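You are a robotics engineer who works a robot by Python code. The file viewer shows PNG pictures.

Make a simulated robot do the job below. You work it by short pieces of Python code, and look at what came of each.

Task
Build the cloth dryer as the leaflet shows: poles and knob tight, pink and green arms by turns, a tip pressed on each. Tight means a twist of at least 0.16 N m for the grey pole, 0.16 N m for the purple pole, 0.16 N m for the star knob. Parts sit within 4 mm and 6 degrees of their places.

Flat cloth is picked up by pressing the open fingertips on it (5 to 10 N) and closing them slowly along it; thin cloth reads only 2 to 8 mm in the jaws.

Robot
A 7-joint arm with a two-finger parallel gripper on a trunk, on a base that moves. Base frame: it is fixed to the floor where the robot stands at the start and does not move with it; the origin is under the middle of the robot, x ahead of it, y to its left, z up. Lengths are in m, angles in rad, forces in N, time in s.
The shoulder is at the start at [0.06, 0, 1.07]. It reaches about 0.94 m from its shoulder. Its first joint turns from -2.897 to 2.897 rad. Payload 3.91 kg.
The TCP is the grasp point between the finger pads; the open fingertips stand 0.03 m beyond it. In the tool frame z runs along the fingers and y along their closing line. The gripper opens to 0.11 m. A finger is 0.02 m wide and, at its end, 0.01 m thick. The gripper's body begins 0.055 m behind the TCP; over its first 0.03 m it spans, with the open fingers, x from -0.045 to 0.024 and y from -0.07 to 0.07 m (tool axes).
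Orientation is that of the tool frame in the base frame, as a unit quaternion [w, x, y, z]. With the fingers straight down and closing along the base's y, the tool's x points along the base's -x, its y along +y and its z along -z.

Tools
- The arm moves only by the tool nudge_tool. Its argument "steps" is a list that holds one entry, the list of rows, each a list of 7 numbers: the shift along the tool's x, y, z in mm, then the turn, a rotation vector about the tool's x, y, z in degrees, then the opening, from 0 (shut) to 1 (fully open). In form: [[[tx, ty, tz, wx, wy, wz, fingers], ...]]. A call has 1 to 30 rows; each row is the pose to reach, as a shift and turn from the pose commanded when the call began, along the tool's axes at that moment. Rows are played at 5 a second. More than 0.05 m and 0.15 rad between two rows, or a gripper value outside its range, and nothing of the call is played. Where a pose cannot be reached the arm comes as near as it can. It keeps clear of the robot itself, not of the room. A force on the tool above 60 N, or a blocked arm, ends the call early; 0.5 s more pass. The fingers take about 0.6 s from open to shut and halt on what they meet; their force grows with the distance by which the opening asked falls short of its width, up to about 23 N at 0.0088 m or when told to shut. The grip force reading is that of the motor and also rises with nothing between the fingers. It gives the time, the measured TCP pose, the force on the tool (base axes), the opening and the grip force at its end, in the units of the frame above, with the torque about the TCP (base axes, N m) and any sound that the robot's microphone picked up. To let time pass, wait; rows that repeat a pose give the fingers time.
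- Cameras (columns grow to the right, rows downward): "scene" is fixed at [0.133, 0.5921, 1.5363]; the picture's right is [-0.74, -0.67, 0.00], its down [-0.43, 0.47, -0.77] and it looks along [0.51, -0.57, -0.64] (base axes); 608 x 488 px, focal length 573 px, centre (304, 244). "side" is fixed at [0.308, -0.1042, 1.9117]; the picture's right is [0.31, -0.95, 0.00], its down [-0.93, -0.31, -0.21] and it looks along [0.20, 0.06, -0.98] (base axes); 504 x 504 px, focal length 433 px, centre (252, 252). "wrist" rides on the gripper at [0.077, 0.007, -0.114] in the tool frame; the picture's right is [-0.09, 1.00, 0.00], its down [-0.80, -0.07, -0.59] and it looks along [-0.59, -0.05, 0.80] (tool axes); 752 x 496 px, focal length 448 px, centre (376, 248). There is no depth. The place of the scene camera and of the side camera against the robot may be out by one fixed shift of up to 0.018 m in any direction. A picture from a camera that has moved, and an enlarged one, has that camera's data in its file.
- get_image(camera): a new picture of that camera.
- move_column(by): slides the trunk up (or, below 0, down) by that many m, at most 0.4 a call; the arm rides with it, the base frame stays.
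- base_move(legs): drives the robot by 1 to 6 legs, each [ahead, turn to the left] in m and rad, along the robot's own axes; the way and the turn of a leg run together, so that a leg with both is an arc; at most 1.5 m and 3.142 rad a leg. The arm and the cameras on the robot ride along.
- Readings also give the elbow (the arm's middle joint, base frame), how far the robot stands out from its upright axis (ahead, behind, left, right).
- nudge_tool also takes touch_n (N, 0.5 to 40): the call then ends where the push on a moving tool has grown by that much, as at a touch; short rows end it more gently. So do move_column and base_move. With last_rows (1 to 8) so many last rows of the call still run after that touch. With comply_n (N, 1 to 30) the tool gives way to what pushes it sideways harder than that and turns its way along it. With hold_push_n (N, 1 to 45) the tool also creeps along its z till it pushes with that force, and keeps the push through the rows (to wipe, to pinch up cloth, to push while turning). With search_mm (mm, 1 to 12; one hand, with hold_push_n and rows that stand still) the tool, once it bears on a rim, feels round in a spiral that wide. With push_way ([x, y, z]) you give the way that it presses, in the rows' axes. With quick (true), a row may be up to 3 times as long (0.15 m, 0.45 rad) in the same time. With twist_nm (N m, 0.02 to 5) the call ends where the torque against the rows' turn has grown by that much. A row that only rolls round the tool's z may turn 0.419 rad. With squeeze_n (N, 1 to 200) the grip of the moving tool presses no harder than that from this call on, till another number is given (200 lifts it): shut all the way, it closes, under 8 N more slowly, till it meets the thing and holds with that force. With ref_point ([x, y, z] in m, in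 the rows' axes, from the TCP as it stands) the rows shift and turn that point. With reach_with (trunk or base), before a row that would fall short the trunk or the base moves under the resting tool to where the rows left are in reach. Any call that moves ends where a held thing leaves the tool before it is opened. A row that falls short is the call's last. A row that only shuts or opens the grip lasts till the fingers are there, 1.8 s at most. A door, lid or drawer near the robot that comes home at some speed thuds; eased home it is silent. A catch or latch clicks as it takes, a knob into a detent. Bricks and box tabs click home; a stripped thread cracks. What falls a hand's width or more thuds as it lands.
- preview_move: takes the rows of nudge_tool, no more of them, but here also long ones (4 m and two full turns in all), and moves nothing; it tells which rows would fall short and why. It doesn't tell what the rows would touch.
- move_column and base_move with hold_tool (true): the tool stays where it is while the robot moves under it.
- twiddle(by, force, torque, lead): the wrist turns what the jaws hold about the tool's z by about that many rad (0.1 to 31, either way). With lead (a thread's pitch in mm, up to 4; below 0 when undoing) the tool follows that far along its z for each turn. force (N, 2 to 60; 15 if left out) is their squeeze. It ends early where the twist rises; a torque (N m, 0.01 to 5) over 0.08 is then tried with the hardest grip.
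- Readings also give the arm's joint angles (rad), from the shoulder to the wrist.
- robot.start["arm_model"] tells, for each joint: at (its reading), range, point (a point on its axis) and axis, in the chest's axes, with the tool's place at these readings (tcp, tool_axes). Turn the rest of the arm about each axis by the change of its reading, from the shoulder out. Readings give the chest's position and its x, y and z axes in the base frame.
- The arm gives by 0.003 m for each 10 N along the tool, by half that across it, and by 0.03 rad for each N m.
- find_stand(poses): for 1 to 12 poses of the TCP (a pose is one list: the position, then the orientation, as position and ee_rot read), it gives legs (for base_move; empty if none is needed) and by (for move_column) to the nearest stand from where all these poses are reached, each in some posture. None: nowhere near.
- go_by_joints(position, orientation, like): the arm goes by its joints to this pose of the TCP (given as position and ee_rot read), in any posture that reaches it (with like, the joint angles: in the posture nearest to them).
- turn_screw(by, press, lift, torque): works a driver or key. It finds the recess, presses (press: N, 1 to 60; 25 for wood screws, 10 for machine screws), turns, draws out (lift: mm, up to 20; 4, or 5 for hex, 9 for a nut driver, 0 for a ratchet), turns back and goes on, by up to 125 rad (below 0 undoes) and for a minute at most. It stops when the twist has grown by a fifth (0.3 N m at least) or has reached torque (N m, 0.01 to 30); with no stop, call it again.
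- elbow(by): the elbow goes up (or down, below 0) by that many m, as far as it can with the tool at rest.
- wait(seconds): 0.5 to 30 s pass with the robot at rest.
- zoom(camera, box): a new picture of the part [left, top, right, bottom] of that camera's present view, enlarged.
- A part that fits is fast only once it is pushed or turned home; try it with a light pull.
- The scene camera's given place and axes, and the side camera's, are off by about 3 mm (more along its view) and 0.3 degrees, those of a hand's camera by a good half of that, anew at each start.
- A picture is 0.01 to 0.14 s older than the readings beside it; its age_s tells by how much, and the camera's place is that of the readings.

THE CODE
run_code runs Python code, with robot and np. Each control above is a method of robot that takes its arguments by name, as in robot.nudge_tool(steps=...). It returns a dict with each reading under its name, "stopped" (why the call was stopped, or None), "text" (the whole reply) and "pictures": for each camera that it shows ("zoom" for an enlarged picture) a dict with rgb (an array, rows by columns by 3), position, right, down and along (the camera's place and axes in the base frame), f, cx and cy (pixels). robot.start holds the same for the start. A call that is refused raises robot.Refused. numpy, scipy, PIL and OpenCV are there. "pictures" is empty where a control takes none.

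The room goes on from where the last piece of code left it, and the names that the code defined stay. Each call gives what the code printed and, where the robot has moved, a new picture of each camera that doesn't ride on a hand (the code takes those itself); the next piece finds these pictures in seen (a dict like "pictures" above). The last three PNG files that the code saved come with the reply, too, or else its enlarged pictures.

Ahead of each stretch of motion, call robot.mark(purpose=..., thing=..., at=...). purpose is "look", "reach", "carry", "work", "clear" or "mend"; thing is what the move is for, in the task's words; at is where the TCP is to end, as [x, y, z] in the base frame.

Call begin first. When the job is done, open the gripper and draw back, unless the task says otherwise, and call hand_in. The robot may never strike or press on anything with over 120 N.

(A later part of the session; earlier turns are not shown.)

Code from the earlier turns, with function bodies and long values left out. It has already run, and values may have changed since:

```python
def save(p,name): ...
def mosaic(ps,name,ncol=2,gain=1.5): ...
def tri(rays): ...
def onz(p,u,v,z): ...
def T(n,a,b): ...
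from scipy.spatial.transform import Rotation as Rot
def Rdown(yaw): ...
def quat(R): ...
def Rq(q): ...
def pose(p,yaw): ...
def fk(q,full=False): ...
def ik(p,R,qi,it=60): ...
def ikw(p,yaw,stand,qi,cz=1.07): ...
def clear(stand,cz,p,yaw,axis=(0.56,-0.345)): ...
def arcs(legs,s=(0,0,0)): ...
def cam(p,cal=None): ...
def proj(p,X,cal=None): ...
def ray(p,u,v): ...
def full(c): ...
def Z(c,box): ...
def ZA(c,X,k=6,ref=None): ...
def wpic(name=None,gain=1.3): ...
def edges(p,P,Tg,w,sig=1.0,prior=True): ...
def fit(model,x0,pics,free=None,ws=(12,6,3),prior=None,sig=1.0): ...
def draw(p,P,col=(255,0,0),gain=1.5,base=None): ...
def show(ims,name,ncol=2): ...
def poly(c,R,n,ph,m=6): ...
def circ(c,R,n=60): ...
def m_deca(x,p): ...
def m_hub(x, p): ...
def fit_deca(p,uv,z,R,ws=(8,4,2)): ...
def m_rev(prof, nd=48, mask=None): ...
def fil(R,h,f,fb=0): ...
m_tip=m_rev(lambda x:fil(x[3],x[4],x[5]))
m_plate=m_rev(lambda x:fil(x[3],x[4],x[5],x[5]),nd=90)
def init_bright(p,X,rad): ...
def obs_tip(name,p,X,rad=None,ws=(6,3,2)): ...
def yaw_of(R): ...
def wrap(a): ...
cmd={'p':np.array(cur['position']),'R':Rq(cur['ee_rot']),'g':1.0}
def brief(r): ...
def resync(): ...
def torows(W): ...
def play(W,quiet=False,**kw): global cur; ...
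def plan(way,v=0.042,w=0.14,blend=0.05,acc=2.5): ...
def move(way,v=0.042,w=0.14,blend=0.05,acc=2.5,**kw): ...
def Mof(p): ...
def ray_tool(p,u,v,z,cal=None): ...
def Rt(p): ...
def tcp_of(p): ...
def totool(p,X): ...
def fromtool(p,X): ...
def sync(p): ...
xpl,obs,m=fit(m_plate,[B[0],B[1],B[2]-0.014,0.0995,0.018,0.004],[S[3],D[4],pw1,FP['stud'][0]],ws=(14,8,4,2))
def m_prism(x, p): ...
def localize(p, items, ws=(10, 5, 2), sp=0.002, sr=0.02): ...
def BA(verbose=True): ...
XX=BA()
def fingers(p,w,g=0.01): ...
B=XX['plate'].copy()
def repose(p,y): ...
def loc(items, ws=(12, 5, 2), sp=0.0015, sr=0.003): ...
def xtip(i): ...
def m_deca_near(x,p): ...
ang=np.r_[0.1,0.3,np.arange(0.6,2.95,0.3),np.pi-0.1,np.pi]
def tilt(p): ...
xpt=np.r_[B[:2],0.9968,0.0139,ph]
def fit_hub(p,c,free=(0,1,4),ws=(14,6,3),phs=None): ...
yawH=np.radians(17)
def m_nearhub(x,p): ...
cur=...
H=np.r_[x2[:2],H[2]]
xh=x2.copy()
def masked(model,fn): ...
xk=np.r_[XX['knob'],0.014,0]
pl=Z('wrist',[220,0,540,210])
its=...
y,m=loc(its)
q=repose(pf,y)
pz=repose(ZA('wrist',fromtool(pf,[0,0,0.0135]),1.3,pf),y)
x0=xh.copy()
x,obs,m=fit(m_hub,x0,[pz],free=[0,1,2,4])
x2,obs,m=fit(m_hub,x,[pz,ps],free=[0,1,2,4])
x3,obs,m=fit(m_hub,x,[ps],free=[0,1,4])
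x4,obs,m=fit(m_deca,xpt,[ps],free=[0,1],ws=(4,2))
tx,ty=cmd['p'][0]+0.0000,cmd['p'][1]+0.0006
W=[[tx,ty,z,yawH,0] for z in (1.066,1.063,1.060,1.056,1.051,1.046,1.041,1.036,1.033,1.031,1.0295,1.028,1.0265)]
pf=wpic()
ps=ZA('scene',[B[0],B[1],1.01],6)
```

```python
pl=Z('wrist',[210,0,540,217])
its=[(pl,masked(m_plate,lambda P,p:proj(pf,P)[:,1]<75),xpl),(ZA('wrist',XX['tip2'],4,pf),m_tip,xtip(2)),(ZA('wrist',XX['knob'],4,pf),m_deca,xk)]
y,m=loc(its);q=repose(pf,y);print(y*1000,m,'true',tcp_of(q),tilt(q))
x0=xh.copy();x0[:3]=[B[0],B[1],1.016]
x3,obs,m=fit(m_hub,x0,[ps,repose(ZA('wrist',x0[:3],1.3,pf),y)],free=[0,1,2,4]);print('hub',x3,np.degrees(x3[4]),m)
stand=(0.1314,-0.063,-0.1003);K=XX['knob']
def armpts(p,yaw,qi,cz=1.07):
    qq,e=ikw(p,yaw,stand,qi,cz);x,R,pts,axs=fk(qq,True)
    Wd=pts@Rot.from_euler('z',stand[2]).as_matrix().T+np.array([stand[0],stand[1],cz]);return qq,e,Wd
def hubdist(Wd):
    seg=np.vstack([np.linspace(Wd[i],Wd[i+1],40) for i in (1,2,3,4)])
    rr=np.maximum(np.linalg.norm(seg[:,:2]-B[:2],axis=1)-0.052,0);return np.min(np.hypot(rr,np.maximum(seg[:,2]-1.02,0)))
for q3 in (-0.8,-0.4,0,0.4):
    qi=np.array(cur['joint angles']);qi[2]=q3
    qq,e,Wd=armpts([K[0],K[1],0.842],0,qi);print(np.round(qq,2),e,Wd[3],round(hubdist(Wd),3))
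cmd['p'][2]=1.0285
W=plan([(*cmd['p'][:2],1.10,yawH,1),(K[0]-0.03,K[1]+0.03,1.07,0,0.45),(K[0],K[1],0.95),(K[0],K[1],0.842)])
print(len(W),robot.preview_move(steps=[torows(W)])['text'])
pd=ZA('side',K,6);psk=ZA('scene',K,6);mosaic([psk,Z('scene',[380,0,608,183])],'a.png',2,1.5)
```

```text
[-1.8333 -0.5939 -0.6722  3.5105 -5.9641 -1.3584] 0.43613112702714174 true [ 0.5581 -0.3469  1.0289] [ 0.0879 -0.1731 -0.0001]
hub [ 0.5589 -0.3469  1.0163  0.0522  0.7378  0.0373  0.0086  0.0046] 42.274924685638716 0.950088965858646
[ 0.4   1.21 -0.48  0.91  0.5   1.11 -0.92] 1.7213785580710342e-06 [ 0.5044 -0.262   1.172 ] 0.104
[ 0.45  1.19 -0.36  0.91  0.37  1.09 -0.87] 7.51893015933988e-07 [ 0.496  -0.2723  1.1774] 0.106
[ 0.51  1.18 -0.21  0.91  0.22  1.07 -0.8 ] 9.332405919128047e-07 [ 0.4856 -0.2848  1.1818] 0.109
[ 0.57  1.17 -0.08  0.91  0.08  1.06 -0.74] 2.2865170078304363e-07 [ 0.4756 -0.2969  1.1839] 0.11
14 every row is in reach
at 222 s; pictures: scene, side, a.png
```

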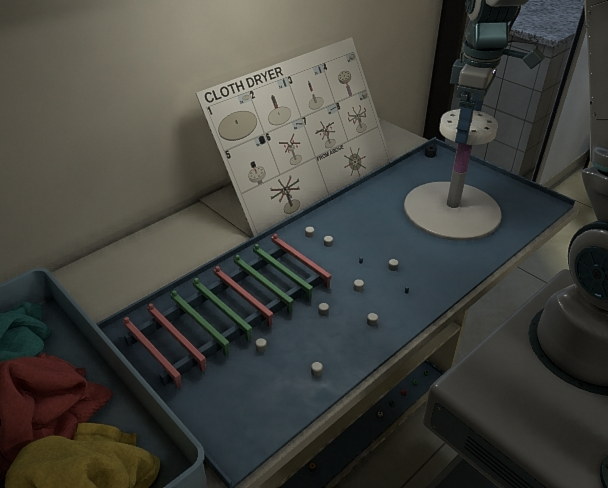

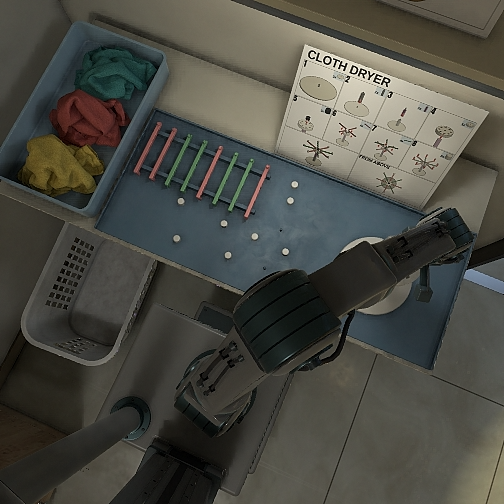

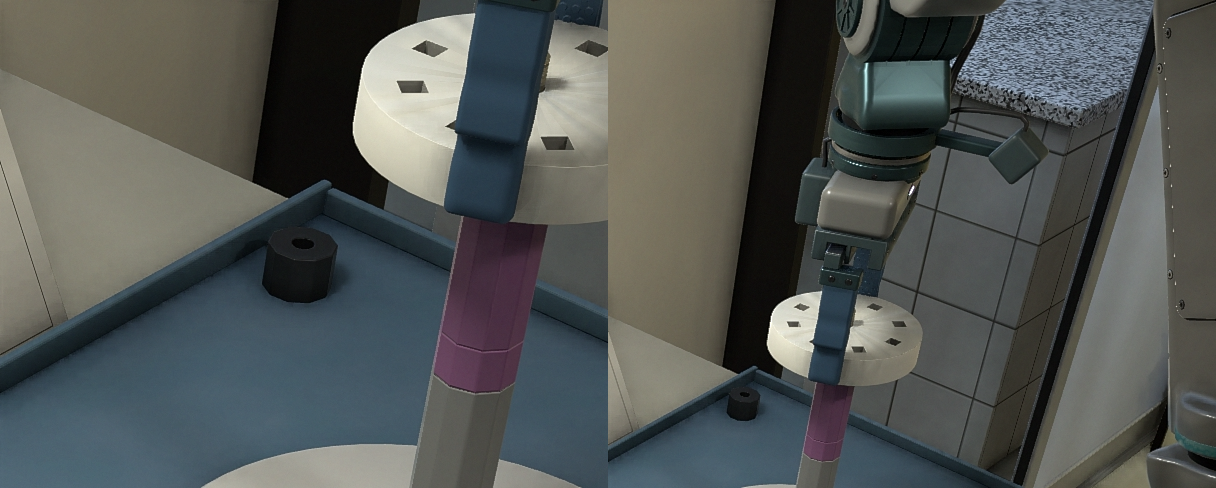

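```python
cmd['p']=tcp_of(q);xhub=x3.copy()
robot.mark(purpose='clear',thing='hub',at=[float(B[0]),float(B[1]),1.08])
t=[*cmd['p'],yawH,1]
cmd['g']=1
W=plan([(*cmd['p'][:2],1.095,yawH,1),(K[0]-0.02,K[1]+0.02,1.06,0,0.48),(K[0],K[1],0.96,0,0.45),(K[0],K[1],0.885)],blend=0.03)
play([t,t,t]+list(W[:3]))
robot.mark(purpose='reach',thing='star knob',at=[float(K[0]),float(K[1]),0.8425])
play(W[3:])
pf=wpic();pz=ZA('wrist',K,3,pf)
x,obs,m=fit(m_deca,xk,[pz],free=[0,1,3,4],ws=(16,8,3));print(x,np.degrees(x[4]),m,totool(pz,x[:3]),tcp_of(pz)-cmd['p'],tilt(pz))
show([draw(pz,m_deca(x,pz)[0],gain=1.5),pf['rgb']],'a.png')
```

```text
t 224.2 pos [0.5732, -0.3593, 1.0914] yaw 15.5 err mm [1.7 1.6 0.9] deg [-0.14  0.21  0.15] F [-0.2, 0.4, 0.6] T [0.0, -0.01, -0.01] w 0.105 gf 0.1 q [ 0.26  0.32 -0.35  1.73  0.12  1.11 -1.02] cz 1.0698 STOP None
   > joints allow a turn about the tool's z of: [4.887, -2.094]
t 226.7 pos [0.7182, -0.5113, 0.8842] yaw -0.1 err mm [ 0.4  1.3 -0.8] deg [ 0.11  0.34 -0.11] F [-0.2, 0.3, 0.1] T [-0.01, 0.01, 0.02] w 0.0497 gf 0.0 q [ 0.48  1.13 -0.3   0.9   0.29  1.15 -0.82] cz 1.0699 STOP None
   > joints allow a turn about the tool's z of: [4.014, -2.443]
[ 0.7171 -0.512   0.8274  0.0139  0.009 ] 0.5147473754241606 0.3840875289676744 [0.0001 0.0007 0.0568] [-0.0002 -0.0001 -0.0008] [-0.0093  0.3286 -0.    ]
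at 227 s; pictures: scene, side, a.png
```

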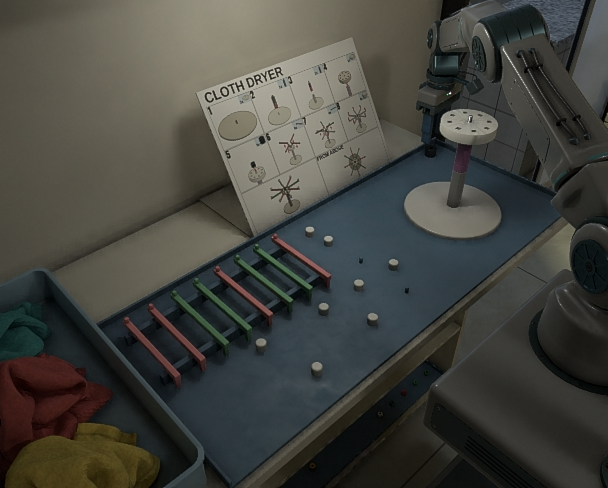

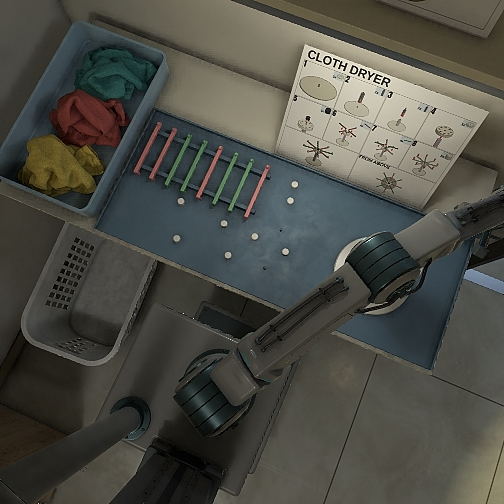

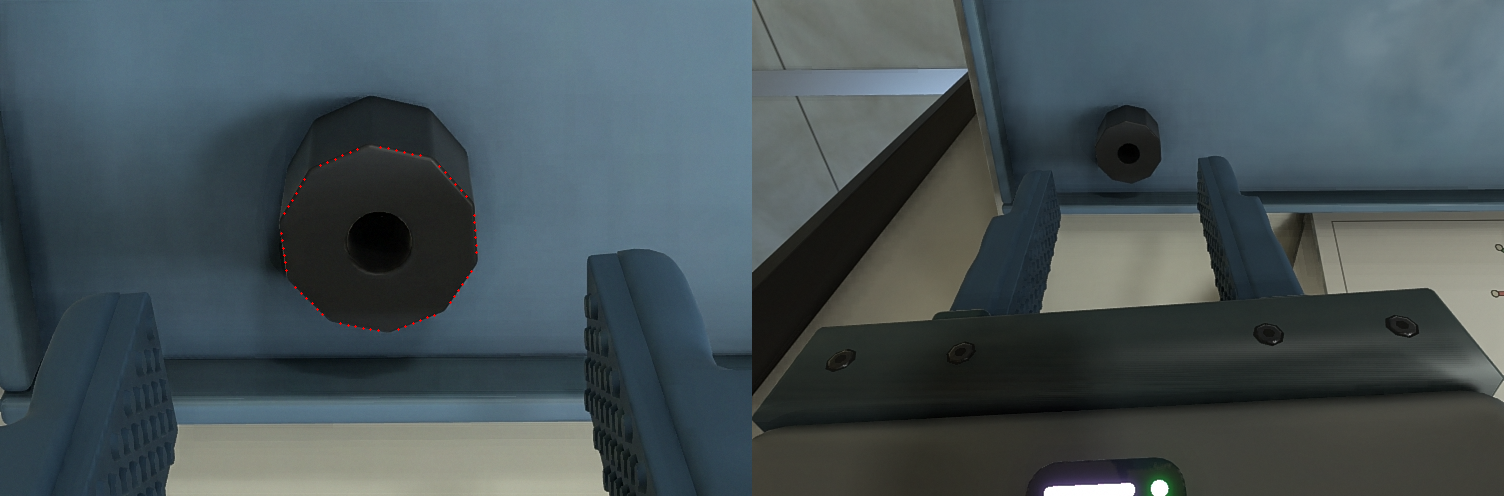

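```python
pk1=(pz,proj(pz,x[:3]),cmd['p'].copy())
d=Rt(pz)@np.array([0.0001,0.0007,0])
t=cmd['p']+d
r=move([(t[0],t[1],0.8428,0,0.38)],v=0.015,acc=1.5,touch_n=8)
pf=wpic();pz=ZA('wrist',K,2.5,pf)
x,obs,m=fit(m_deca,np.r_[fromtool(pz,[0,0,0.0148]),0.0139,0.005],[pz],free=[0,1,4],ws=(16,8,3));print(x,np.degrees(x[4]),m,totool(pz,x[:3]),tcp_of(pz)-cmd['p'],tilt(pz))
def toolray(p,uv):
    o,d=ray(p,*uv);return totool(p,o),d@Rt(p)
o1,d1=toolray(*pk1[:2]);o2,d2=toolray(pz,proj(pz,x[:3]))
print('two views:',tri([(o1+(pk1[2]-cmd['p'])@cmd['R'],d1),(o2,d2)]))
x5,obs,m=fit(m_deca,x,[pz],free=[0,1,2,4],ws=(3,2));print('by size',totool(pz,x5[:3]))
show([draw(pz,m_deca(x,pz)[0],gain=1.5),Z('scene',[380,10,608,193])['rgb']*1],'a.png')
```

```text
t 229.1 pos [0.7186, -0.5119, 0.8427] yaw -0.2 err mm [ 0.9 -0.  -0.1] deg [ 0.11  0.34 -0.23] F [-0.4, 0.5, 0.1] T [0.02, -0.02, 0.03] w 0.0419 gf 0.0 q [ 0.47  1.19 -0.32  0.9   0.33  1.09 -0.84] cz 1.0706 STOP None
   > joints allow a turn about the tool's z of: [4.014, -2.443]
[ 0.7176 -0.512   0.8284  0.0139  0.0198] 1.135810547914787 0.5462240402483883 [ 0.0003 -0.0001  0.0148] [ 0.0003 -0.0001  0.0004] [0.004 0.343 0.   ]
two views: (array([-0.001 , -0.0001,  0.0169]), [np.float64(5.8733460215104586e-05), np.float64(5.873346021510235e-05)])
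by size [-0.0001 -0.0001  0.0154]
at 229 s; pictures: scene, side, a.png
```

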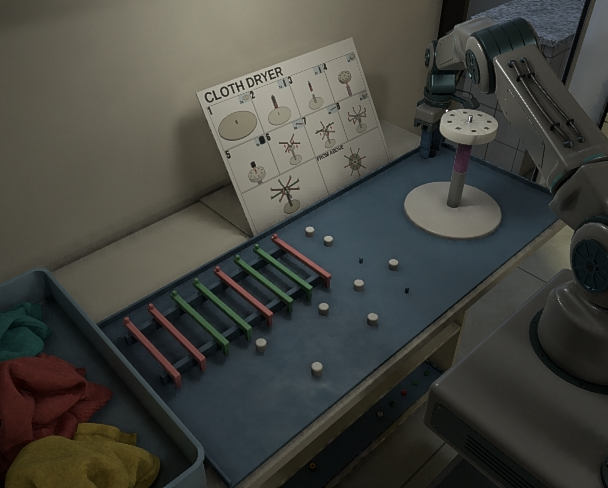

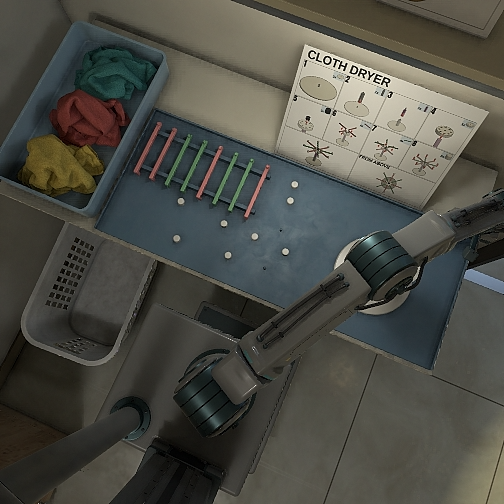

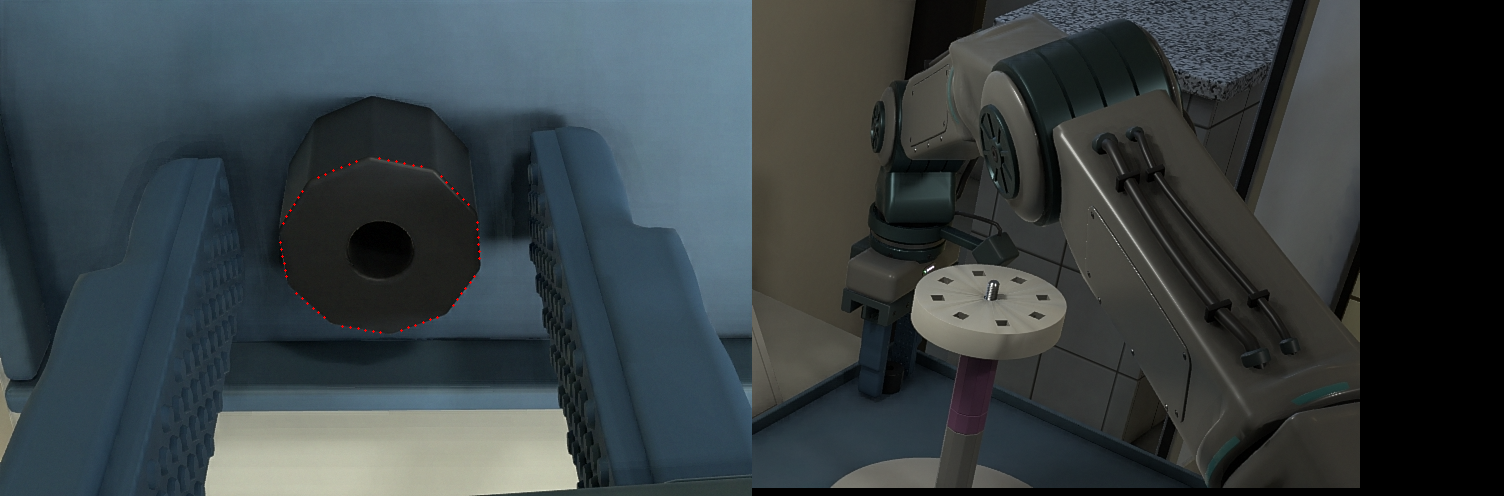

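```python
t=[*cmd['p'],0.005]
play([t+[0.25],t+[0.0],t+[0.0],t+[0.0]])
if 0.024<cur['grip_width']<0.030:
    robot.mark(purpose='carry',thing='star knob',at=[float(B[0]),float(B[1]),1.055])
    move([(t[0],t[1],0.98,0.005,0),(0.65,-0.44,1.095,0.1),(B[0],B[1],1.09,0.2),(B[0],B[1],1.070,0.2)],blend=0.06)
    pf=wpic();ps=ZA('scene',[B[0],B[1],1.03],6)
    x0=xhub.copy();pz=ZA('wrist',x0[:3],1.5,pf)
    xhs,m=fit_hub(ps,x0[:3],phs=np.radians([38,42,46]),ws=(8,4,2));print('hub scene',xhs,np.degrees(xhs[4]),m)
    xw,obs,m=fit(m_hub,np.r_[x0[:4],xhs[4],x0[5:]],[pz],free=[0,1,2,4],ws=(14,6,3,2));print('hub wrist',xw,np.degrees(xw[4]),m,totool(pz,xw[:3]),tilt(pz))
    pk=ZA('wrist',fromtool(pf,[0,0,0.03]),3,pf)
    xkk,obs,m=fit(m_deca,np.r_[fromtool(pk,[0,0,0.0154]),0.0139,0.21],[pk],free=[0,1,4],ws=(10,5,2));print('knob',xkk,m,totool(pk,xkk[:3]),'knob-hub',xkk[:3]-xw[:3])
    show([draw(pz,m_hub(xw,pz)[0],gain=1),draw(ps,m_hub(xhs,ps)[0],gain=1),draw(pk,m_deca(xkk,pk)[0],gain=1.5)],'a.png')
```

```text
t 230.2 pos [0.7189, -0.5121, 0.8424] yaw -0.0 err mm [ 1.2 -0.2 -0.4] deg [-0.    0.46 -0.29] F [0.1, 0.1, 0.4] T [0.03, 0.0, -0.02] w 0.0269 gf 22.5 q [ 0.47  1.19 -0.32  0.9   0.33  1.09 -0.85] cz 1.0706 STOP None
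   > mean force: [0.19, 0.3, 0.26]
   > joints allow a turn about the tool's z of: [4.014, -2.443]
t 233.3 pos [0.5603, -0.3462, 1.0695] yaw 11.3 err mm [ 1.4  0.7 -0.5] deg [-0.03  0.34 -0.21] F [-1.1, 0.4, -0.9] T [0.04, 0.03, -0.02] w 0.0269 gf 23.4 q [ 0.24  0.3  -0.37  1.83  0.12  1.04 -0.95] cz 1.0691 STOP None
   > joints allow a turn about the tool's z of: [4.887, -2.269]
hub scene [ 0.5596 -0.347   1.0163  0.0522  0.7401  0.0373  0.0086  0.0046] 42.40697998748686 0.43026958547766886
hub wrist [ 0.5593 -0.3457  1.0153  0.0522  0.7403  0.0373  0.0086  0.0046] 42.41386458841187 0.1764115867136683 [-0.0005  0.0005  0.0544] [0.1343 0.2974 0.0004]
knob [ 0.5593 -0.3463  1.0543  0.0139  0.2016] 0.4427546626105552 [-0.0002 -0.      0.0154] knob-hub [-0.     -0.0006  0.039 ]
at 233 s; pictures: scene, side, a.png
```

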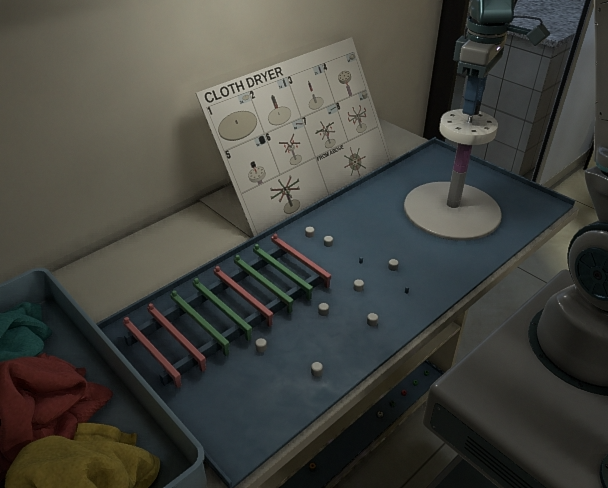

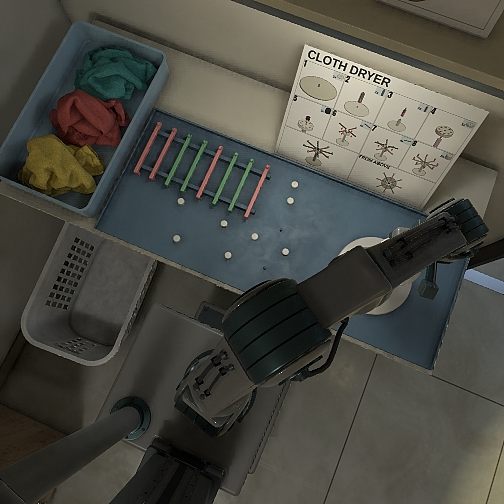

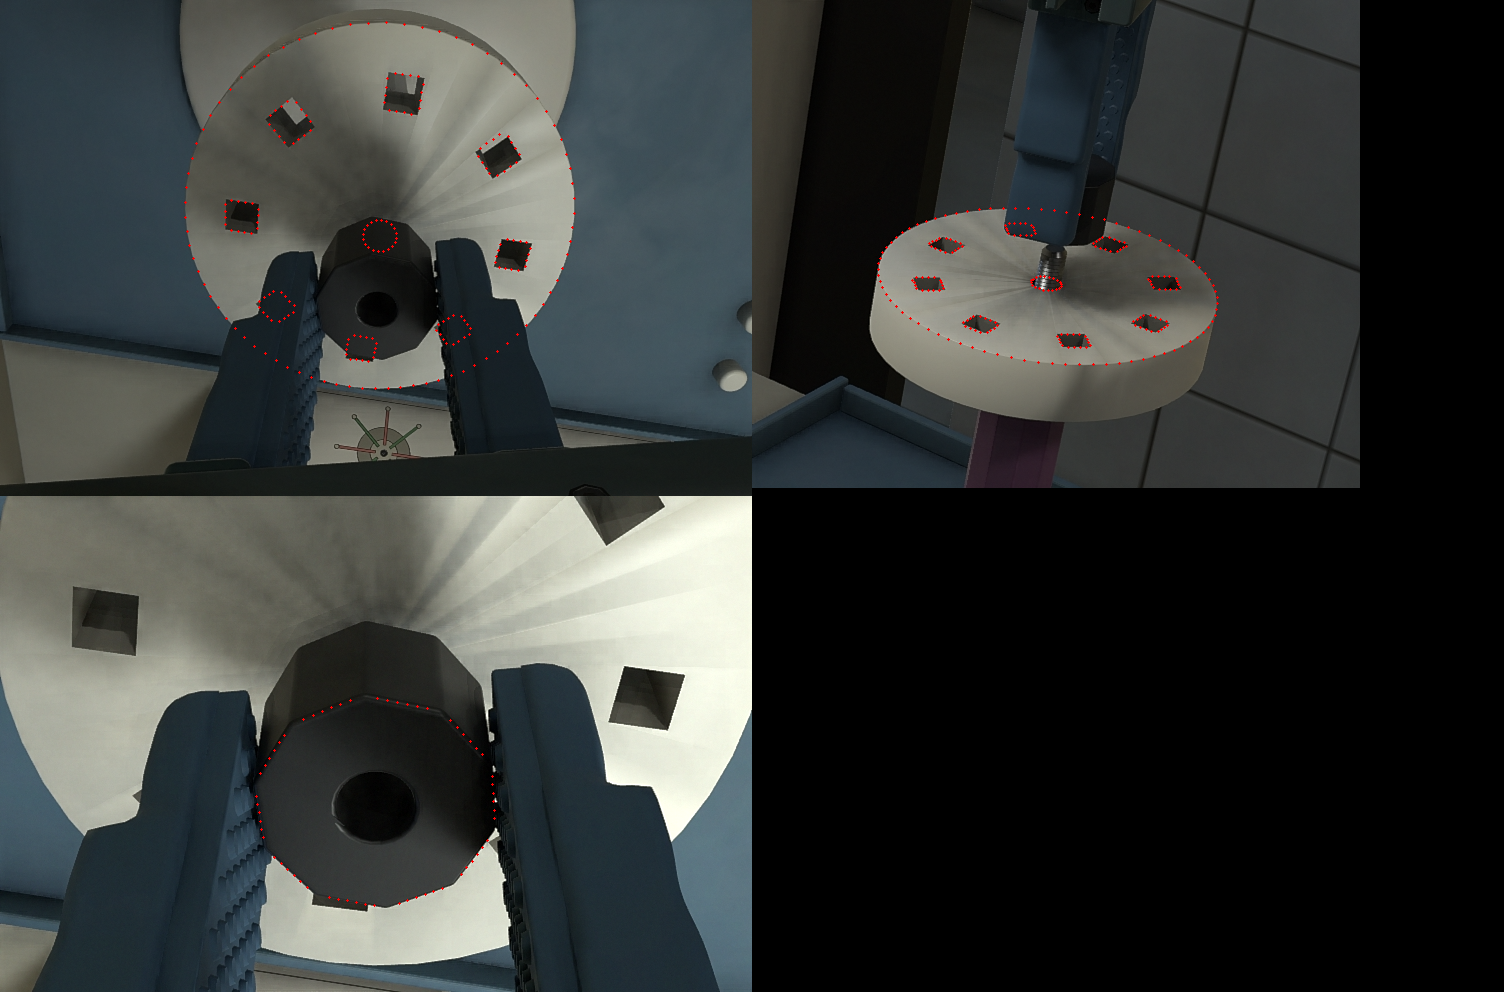

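```python
tx,ty=cmd['p'][0]-0.0002,cmd['p'][1]+0.0003
W=[[tx,ty,z,0.2,0] for z in (1.067,1.064,1.061,1.0585,1.0565,1.055,1.0535,1.052,1.051)]
r=play(W,touch_n=4)
ps=ZA('scene',[B[0],B[1],1.03],6);mosaic([ps],'a.png',1,1.5)
```

```text
t 235.4 pos [0.5609, -0.3469, 1.0563] yaw 11.2 err mm [ 2.2 -0.3  5.3] deg [ 0.08  0.35 -0.21] F [0.4, 0.2, 1.4] T [0.01, 0.02, 0.01] w 0.0269 gf 23.3 q [ 0.24  0.32 -0.36  1.85  0.13  1.   -0.96] cz 1.0691 STOP stopped in row 8: the force on the tool changed by as much as was asked; the commanded pose now lies on the row's line, as far along as the tool got
   > joints allow a turn about the tool's z of: [4.887, -2.269]
   > stopped in row 8: the force on the tool changed by as much as was asked; the commanded pose now lies on the row's line, as far along as the tool got
at 235 s; pictures: scene, side, a.png
```

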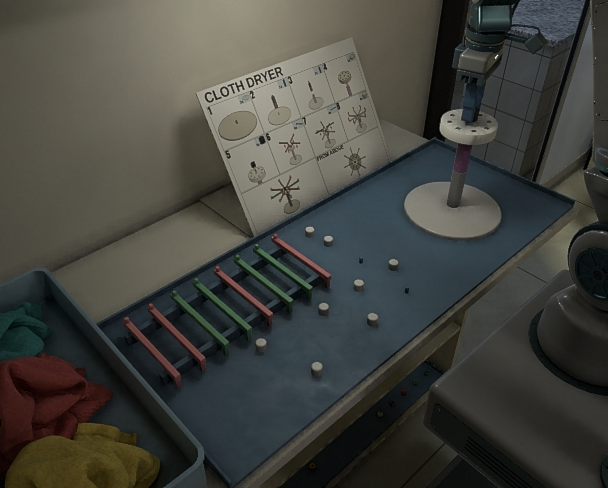

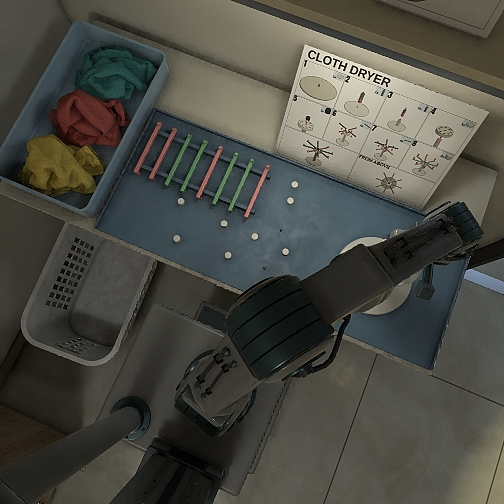

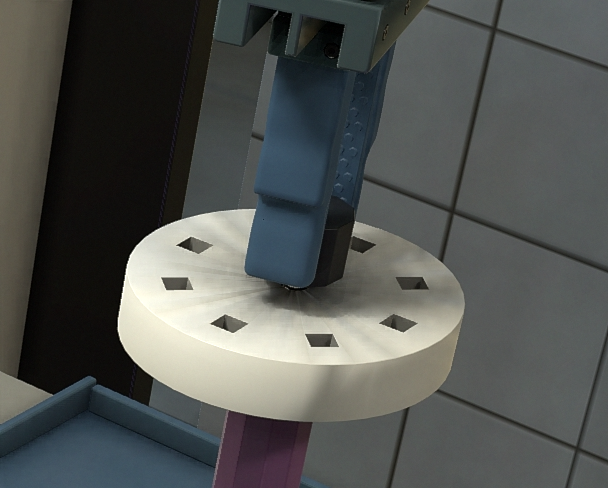

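```python
cmd['p'][2]=1.0562
robot.mark(purpose='work',thing='star knob',at=[float(B[0]),float(B[1]),1.051])
r=play([[*cmd['p'],0.2-a,0] for a in ang],hold_push_n=5,twist_nm=0.15)
if not r['stopped'] and np.hypot(*r['force'][:2])<7:
    for k in range(2):
        r=robot.twiddle(by=25 if k==0 else 9,force=15,torque=0.25,lead=1.25);cur=r
        print({k:v for k,v in r.items() if k in('stopped','position','ee_rot','force','fingers rolled','strokes','joint angles','time_s','grip_width')}, r['text'].split('\n')[-1])
        if r['stopped']: break
pE=wpic();ps=ZA('scene',[B[0],B[1],1.02],6)
mosaic([pE,ps],'a.png',2,1.2)
```

```text
t 238.2 pos [0.5578, -0.3473, 1.0559] yaw -168.7 err mm [-0.9 -0.7 -0.3] deg [-0.11 -0.01 -0.21] F [-4.9, 0.3, 5.0] T [0.02, 0.01, 0.02] w 0.0269 gf 23.0 q [-0.22  0.46 -0.97  1.85  0.43  1.06  1.92] cz 1.0692 STOP None
   > joints allow a turn about the tool's z of: [1.745, -5.411]
{'stopped': None, 'time_s': 302.9, 'position': [0.5601, -0.348, 1.0533], 'ee_rot': [-0.001, 0.82, -0.572, -0.003], 'force': [0.2, -0.4, -0.4], 'grip_width': 0.0423, 'joint angles': [-0.415, 0.773, -1.421, 1.85, 0.806, 1.276, 3.009], 'fingers rolled': 20.246, 'strokes': 7} strokes: 7
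{'stopped': 'the twist at the wrist rose to the torque asked for', 'time_s': 333.0, 'position': [0.5588, -0.348, 1.0514], 'ee_rot': [-0.001, 0.716, 0.698, 0.001], 'force': [0.0, -0.5, -0.2], 'grip_width': 0.0423, 'joint angles': [-0.007, 0.374, -0.684, 1.857, 0.278, 1.012, 0.702], 'fingers rolled': 3.037, 'strokes': 4} stopped: the twist at the wrist rose to the torque asked for
at 333 s; pictures: scene, side, a.png
```

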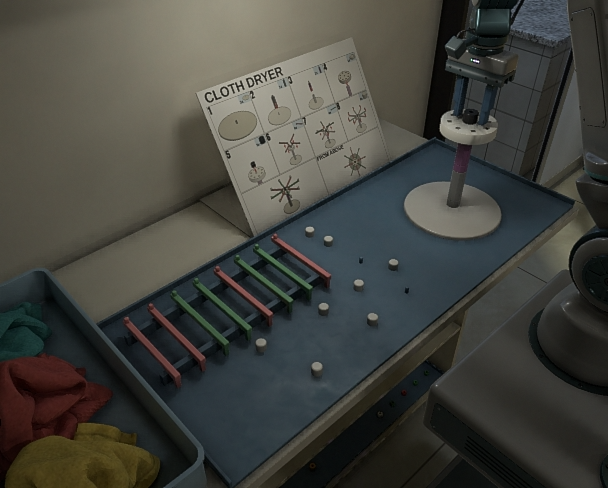

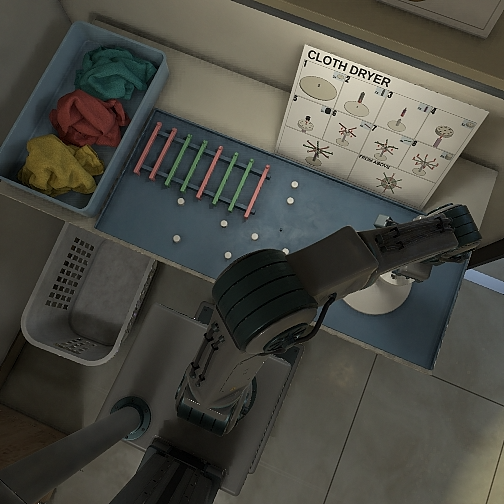

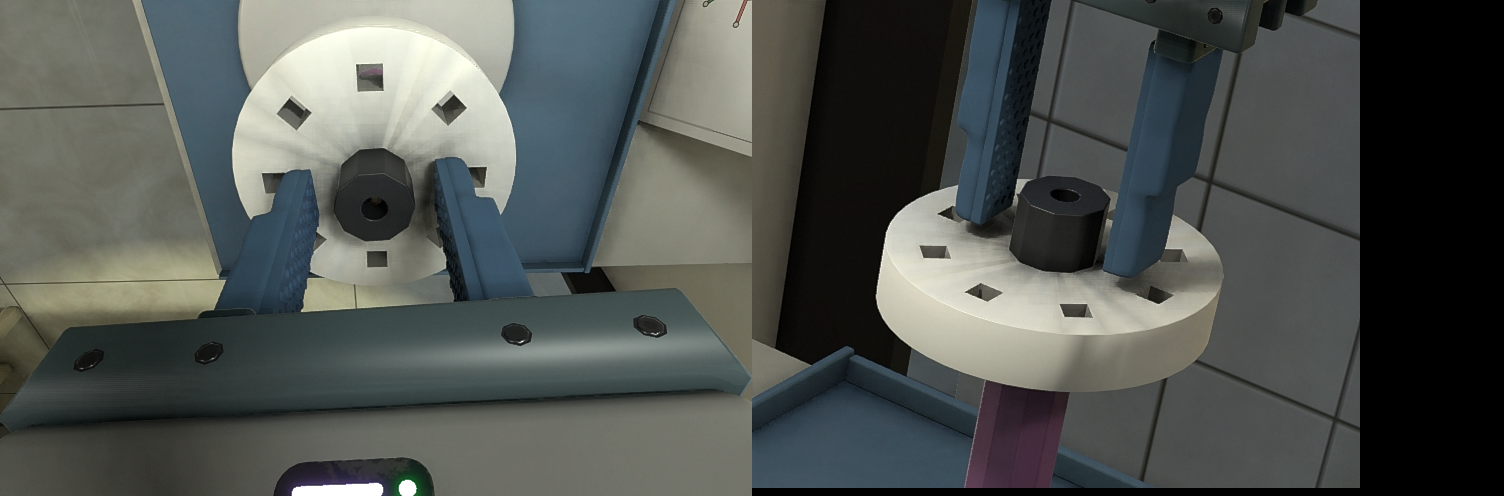

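```python
pz=ZA('wrist',xhub[:3],1.5,pE)
xhs,m=fit_hub(ps,xhub[:3],phs=np.radians([36,39,42,45]),ws=(8,4,2));print('hub scene',xhs,np.degrees(xhs[4]),m)
xw,obs,m=fit(m_hub,xhs,[pz],free=[0,1,2,4],ws=(14,6,3,2));print('hub wrist',xw,np.degrees(xw[4]),m,totool(pz,xw[:3]),tilt(pz))
x,obs,m=fit(m_plate,xpl,[ZA('scene',xpl[:3],5)],free=[0,1],ws=(6,3,2));print('plate',x[:3]-xpl[:3],m)
A8=[ZA('scene',[0.635,0.01,0.83],6),ZA('scene',[0.735,0.0,0.845],6),ZA('side',[0.685,0.02,0.84],6),ZA('side',[0.70,0.29,0.84],6)]
mosaic(A8,'a.png',2,1.5)
```

```text
hub scene [ 0.5594 -0.3473  1.0163  0.0522  0.7008  0.0373  0.0086  0.0046] 40.15347026099737 0.4324279790523975
hub wrist [ 0.5597 -0.3482  1.0157  0.0522  0.7019  0.0373  0.0086  0.0046] 40.217329333019826 0.16351302130174006 [-0.0008 -0.0003  0.0355] [ 0.14    0.1099 -0.0001]
plate [0.0004 0.0002 0.    ] 0.45885710498385657
at 333 s; pictures: a.png
```

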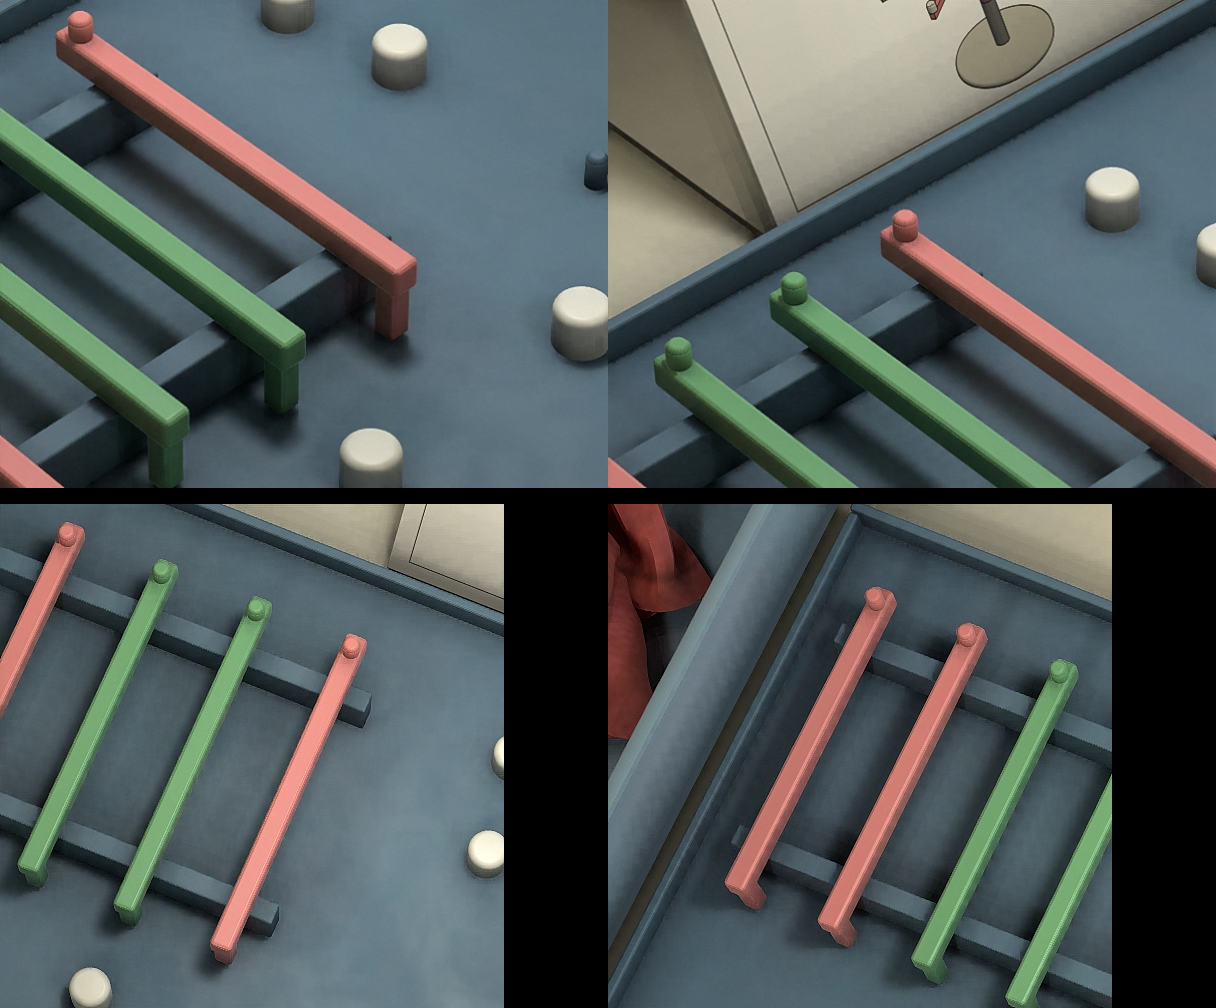

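```python
def box_sil(o,lo,hi,r,dens=0.004,nmin=4):
    lo=np.array(lo)+r;hi=np.array(hi)-r;Ps=[];Ts=[];Vs=[]
    for a in range(3):
        b,c=(a+1)%3,(a+2)%3;n=16 if a==0 and hi[0]-lo[0]>0.05 else nmin
        for sb in (0,1):
            for sc in (0,1):
                P=np.zeros((n,3));P[:,a]=lo[a]+(hi[a]-lo[a])*np.linspace(0.08,0.92,n);P[:,b]=(lo,hi)[sb][b];P[:,c]=(lo,hi)[sc][c]
                v=o-P;vb=v[:,b]*(2*sb-1);vc=v[:,c]*(2*sc-1);vis=vb*vc<0
                N=np.zeros((n,3));h=np.hypot(vb,vc);N[:,b]=abs(vc)/h*(2*sb-1);N[:,c]=abs(vb)/h*(2*sc-1)
                T_=np.zeros((n,3));T_[:,a]=1;Ps.append(P+r*N);Ts.append(T_);Vs.append(vis&(abs(v[:,a])<3*h))
    return np.vstack(Ps),np.vstack(Ts),np.concatenate(Vs)
def hits(o,P,lo,hi,front=False):
    d=P-o;d=np.where(abs(d)<1e-9,1e-9,d);t0=(np.array(lo)-o)/d;t1=(np.array(hi)-o)/d
    tn=np.minimum(t0,t1).max(1);tf=np.maximum(t0,t1).min(1)
    return (tn<tf)&(tf>0)&((tn<1) if front else True)
AD=np.array([0.005,0.125,0.010,0.010,0.008,0.018,0.119,0.004,0.008,0.0015,0.001])  # back,end,w,h,peg,peglen,pinpos,pinr,pinh,fillet,pegfillet
def Rarm(x): return Rot.from_euler('ZYX',[x[3],x[4],x[5]]).as_matrix()
def m_arm(x,p,parts=False):
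    a0,a1,w,h,s,lp,up,rp,hp,f,fp=x[6:17] if len(x)>6 else AD
    R=Rarm(x);ow,_=cam(p);o=(ow-x[:3])@R;e=0.0004
    bar=([-a0,-w/2,0],[a1,w/2,h]);peg=([-s/2,-s/2,-lp],[s/2,s/2,0.002]);pin=([up-rp,-rp,h],[up+rp,rp,h+hp])
    g=lambda b:(np.array(b[0])-e,np.array(b[1])+e)
    P1,T1,V1=box_sil(o,*bar,f);V1&=~hits(o,P1,*g(peg))&~hits(o,P1,*g(pin))
    P2,T2,V2=box_sil(o,*peg,fp);V2&=~hits(o,P2,*g(bar))
    P3,T3,V3=m_pin(np.r_[x[:3]+R@[up,0,h+hp],rp,hp],p);P3l=(P3-x[:3])@R;V3&=~hits(o,P3l,*g(bar))
    P=np.vstack([np.vstack([P1,P2])@R.T+x[:3],P3]);Tg=np.vstack([np.vstack([T1,T2])@R.T,T3]);V=np.r_[V1,V2,V3]
    if p['cam']=='wrist': V&=~handmask(p,P)
    return P,Tg,V
def handmask(p,P):
    o,_=cam(p);o=totool(p,o);Q=totool(p,P);w=p.get('w',0.11)/2
    m=hits(o,Q,[-0.05,-0.08,-0.1],[0.0255,0.08,-0.051],True)
    for s in (-1,1):
        ys=sorted([s*(w-0.0003),s*(w+0.0125)]);m|=hits(o,Q,[-0.011,ys[0],-0.06],[0.011,ys[1],0.031],True)
        ys=sorted([s*(w-0.0003),s*(w+0.019)]);m|=hits(o,Q,[-0.012,ys[0],-0.06],[0.012,ys[1],0.011],True)
    return m
m_pin=m_rev(lambda x:fil(x[3],x[4],0.002),nd=24)
def full(c):
    p=dict(robot.get_image(camera=c)['pictures'][c]);p['cam']=c;p['w']=cur['grip_width'];p['tcp']=np.array(cur['position']);p['R']=Rq(cur['ee_rot']);return p
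def Z(c,box):
    p=dict(robot.zoom(camera=c,box=[int(round(b)) for b in box])['pictures']['zoom']);p['cam']=c;p['w']=cur['grip_width']
    p['tcp']=np.array(cur['position']);p['R']=Rq(cur['ee_rot']);return p
def dm(p,mo,x,gain=1.3,base=None):
    P,_,v=mo(x,p);return draw(p,P[v],gain=gain,base=base,col=(255,255,0))
top0=tri([ray(A8[0],397,266),ray(A8[2],225,942-504)]);pin=tri([ray(A8[1],905-608,217),ray(A8[2],351,647-504)]);bot=onz(A8[0],392,330,0.813)
print(top0,pin,bot)
d=pin[0]-top0[0];x0=np.r_[top0[0]-[0,0,0.01],np.arctan2(d[1],d[0]),0,0,AD];x0[12]=np.hypot(*d[:2]);x0[7]=x0[12]+0.006
xa,obs,m=fit(m_arm,x0,A8[:3],free=[0,1,2,3,6,7,8,9,10,11,12,13,14],ws=(8,4,2,2));print(xa[:6],xa[6:]*1000,m)
show([dm(p,m_arm,xa) for p in A8[:3]],'a.png')
```

```text
(array([0.6027, 0.0053, 0.837 ]), [np.float64(0.0003942256916433904), np.float64(0.0003942256916432424)]) (array([ 0.743 , -0.0061,  0.848 ]), [np.float64(0.0006263292931412705), np.float64(0.0006263292931412415)]) [0.6025 0.0075 0.813 ]
Traceback (most recent call last):
  File "code54", line 48, in <module>
    xa,obs,m=fit(m_arm,x0,A8[:3],free=[0,1,2,3,6,7,8,9,10,11,12,13,14],ws=(8,4,2,2));print(xa[:6],xa[6:]*1000,m)
             ~~~^^^^^^^^^^^^^^^^^^^^^^^^^^^^^^^^^^^^^^^^^^^^^^^^^^^^^^^^^^^^^^^^^^^^
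  File "code9", line 60, in fit
    s=least_squares(res,x[free],loss='cauchy',f_scale=max(0.5,w/5),x_scale=1e-3);x[free]=s.x
  File "code9", line 57, in res
    r=[(((proj(p,model(xx,p)[0])-e)*n).sum(1))[ok] for p,e,n,ok in obs]
          ~~~~~~~~~~~~~~~~~~~~~~^~
ValueError: operands could not be broadcast together with shapes (120,2) (168,2)
at 333 s; pictures: none, as the robot has not moved
```

```python
def box_sil(o,lo,hi,r,ns=(4,4,4)):
    lo=np.array(lo)+r;hi=np.array(hi)-r;Ps=[];Ts=[];Vs=[]
    for a in range(3):
        b,c=(a+1)%3,(a+2)%3;n=ns[a]
        for sb in (0,1):
            for sc in (0,1):
                P=np.zeros((n,3));P[:,a]=lo[a]+(hi[a]-lo[a])*np.linspace(0.04,0.96,n);P[:,b]=(lo,hi)[sb][b];P[:,c]=(lo,hi)[sc][c]
                v=o-P;vb=v[:,b]*(2*sb-1);vc=v[:,c]*(2*sc-1);vis=vb*vc<0
                N=np.zeros((n,3));h=np.hypot(vb,vc);N[:,b]=abs(vc)/h*(2*sb-1);N[:,c]=abs(vb)/h*(2*sc-1)
                T_=np.zeros((n,3));T_[:,a]=1;Ps.append(P+r*N);Ts.append(T_);Vs.append(vis&(abs(v[:,a])<4*h))
    return np.vstack(Ps),np.vstack(Ts),np.concatenate(Vs)
def m_arm(x,p):
    a0,a1,w,h,s,lp,up,rp,hp,f,fp=x[6:17] if len(x)>6 else AD
    R=Rarm(x);ow,_=cam(p);o=(ow-x[:3])@R;e=0.0004
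    bar=([-a0,-w/2,0],[a1,w/2,h]);peg=([-s/2,-s/2,-lp],[s/2,s/2,0.002]);pin=([up-rp,-rp,h],[up+rp,rp,h+hp])
    g=lambda b:(np.array(b[0])-e,np.array(b[1])+e)
    P1,T1,V1=box_sil(o,*bar,f,(24,5,4));V1&=~hits(o,P1,*g(peg))&~hits(o,P1,*g(pin))
    P2,T2,V2=box_sil(o,*peg,fp,(6,6,10));V2&=~hits(o,P2,*g(bar))
    P3,T3,V3=m_pin(np.r_[x[:3]+R@[up,0,h+hp],rp,hp],p);P3l=(P3-x[:3])@R;V3&=~hits(o,P3l,*g(bar))
    P=np.vstack([np.vstack([P1,P2])@R.T+x[:3],P3]);Tg=np.vstack([np.vstack([T1,T2])@R.T,T3]);V=np.r_[V1,V2,V3]
    if p['cam']=='wrist': V&=~handmask(p,P)
    return P,Tg,V
x0[2]=0.829;x0[:2]=[0.6027,0.0065]
xa,obs,m=fit(m_arm,x0,A8[:3],free=[0,1,2,3,6,7,8,9,10,11,12,13,14],ws=(10,6,3,2,2),prior=lambda x:(x-x0)/0.002*0.5);print(xa[:6],xa[6:]*1000,m)
show([dm(p,m_arm,xa) for p in A8[:3]],'a.png')
```

```text
[ 0.6038  0.0062  0.8294 -0.084   0.      0.    ] [  6.2977 147.8946   8.2037  12.5785   7.5123  18.4127 139.9176   3.8538
   7.463    1.5      1.    ] 0.18645881818121474
at 333 s; pictures: a.png
```

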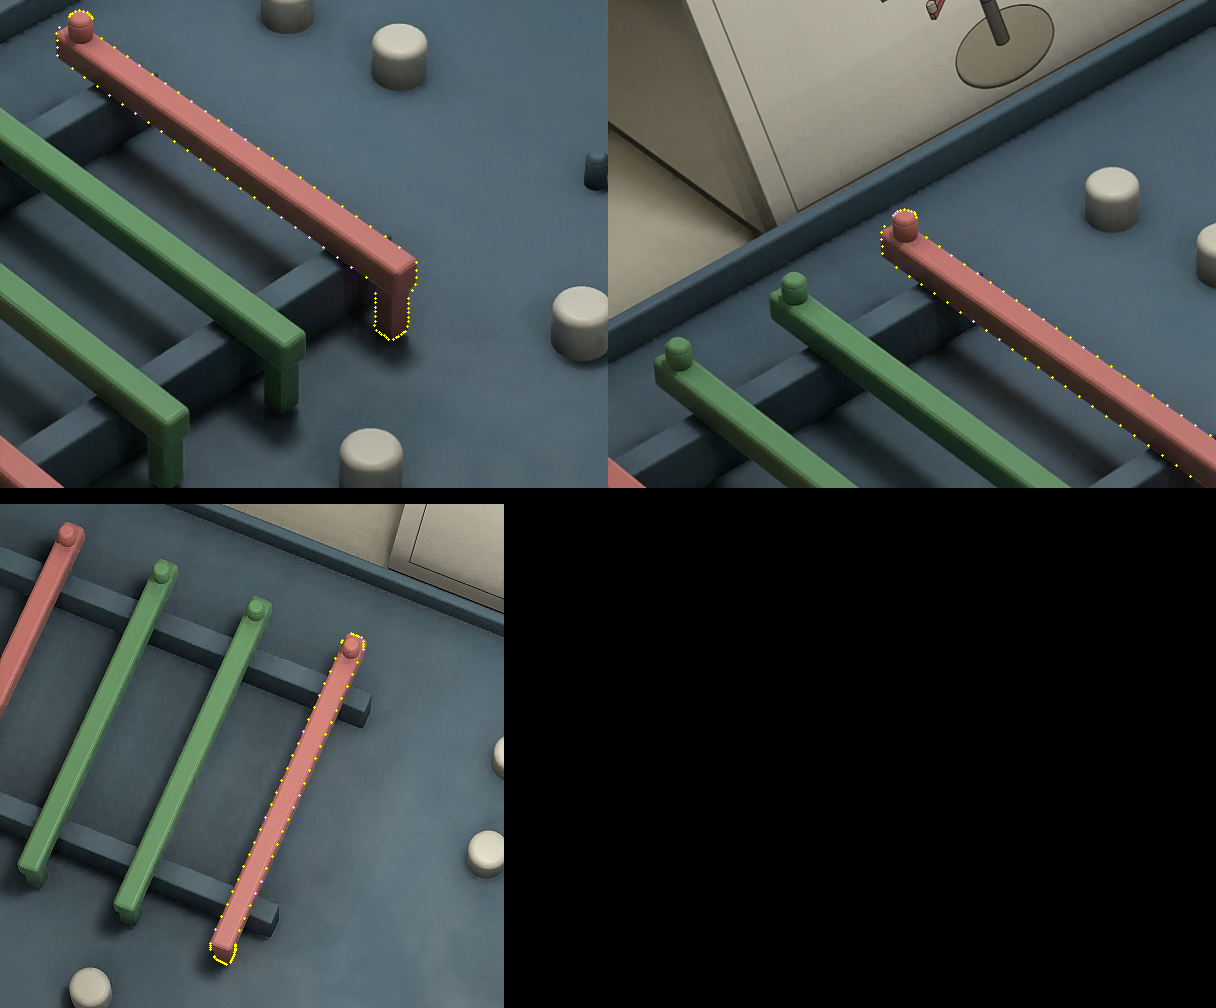

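```python
AD[:]=np.array([6.2,147.5,10,11,7.8,18.2,140,3.85,8,1.5,1])/1000
ARM={};ims=[]
for i in range(8):
    k=7-i;x0=np.r_[0.6038+k*0.045*0.084,0.0062+k*0.045*0.9965,0.8294,-0.084,0,0]
    c=x0[:3]+[0.07,-0.006,0.005];pp=[ZA('scene',c,4.5),ZA('side',c,5.5)]
    x,obs,m=fit(m_arm,x0,pp,free=[0,1,2,3],ws=(10,6,3,2));ARM[i]=x;print(i,x[:3],np.degrees(x[3]),round(m,2))
    if i in (0,4): ims+=[dm(p,m_arm,x) for p in pp]
show(ims,'a.png')
xhub=xhs.copy();xhub[4]=np.radians(40.2)
y,m=loc([(pz,m_hub,xhub)]);q=repose(pz,y);print(y*1000,m,tcp_of(q),tilt(q),tilt(pz),np.degrees(yaw_of(Rt(q))),cur['position'])
```

```text
0 [0.6312 0.3199 0.8293] -4.933688074667734 0.44
1 [0.6273 0.275  0.8294] -4.883250774771846 0.38
2 [0.6237 0.2301 0.8296] -4.920884280368623 0.49
3 [0.6198 0.1853 0.8296] -4.9082685522081455 0.45
4 [0.6159 0.1404 0.8296] -4.916056694078861 0.5
5 [0.6121 0.0954 0.8296] -4.8519806509005985 0.49
6 [0.6081 0.0505 0.8295] -4.841422458294346 0.45
7 [0.6042 0.0057 0.8295] -4.838234579412362 0.5
[-0.2476  0.9925  0.4818 -3.3244 -0.0926 -0.1111] 0.16838561678887512 [ 0.5598 -0.3465  1.0517] [-0.0504  0.1046  0.    ] [ 0.14    0.1099 -0.0001] -91.53203700992839 [0.5588, -0.348, 1.0514]
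at 333 s; pictures: a.png
```

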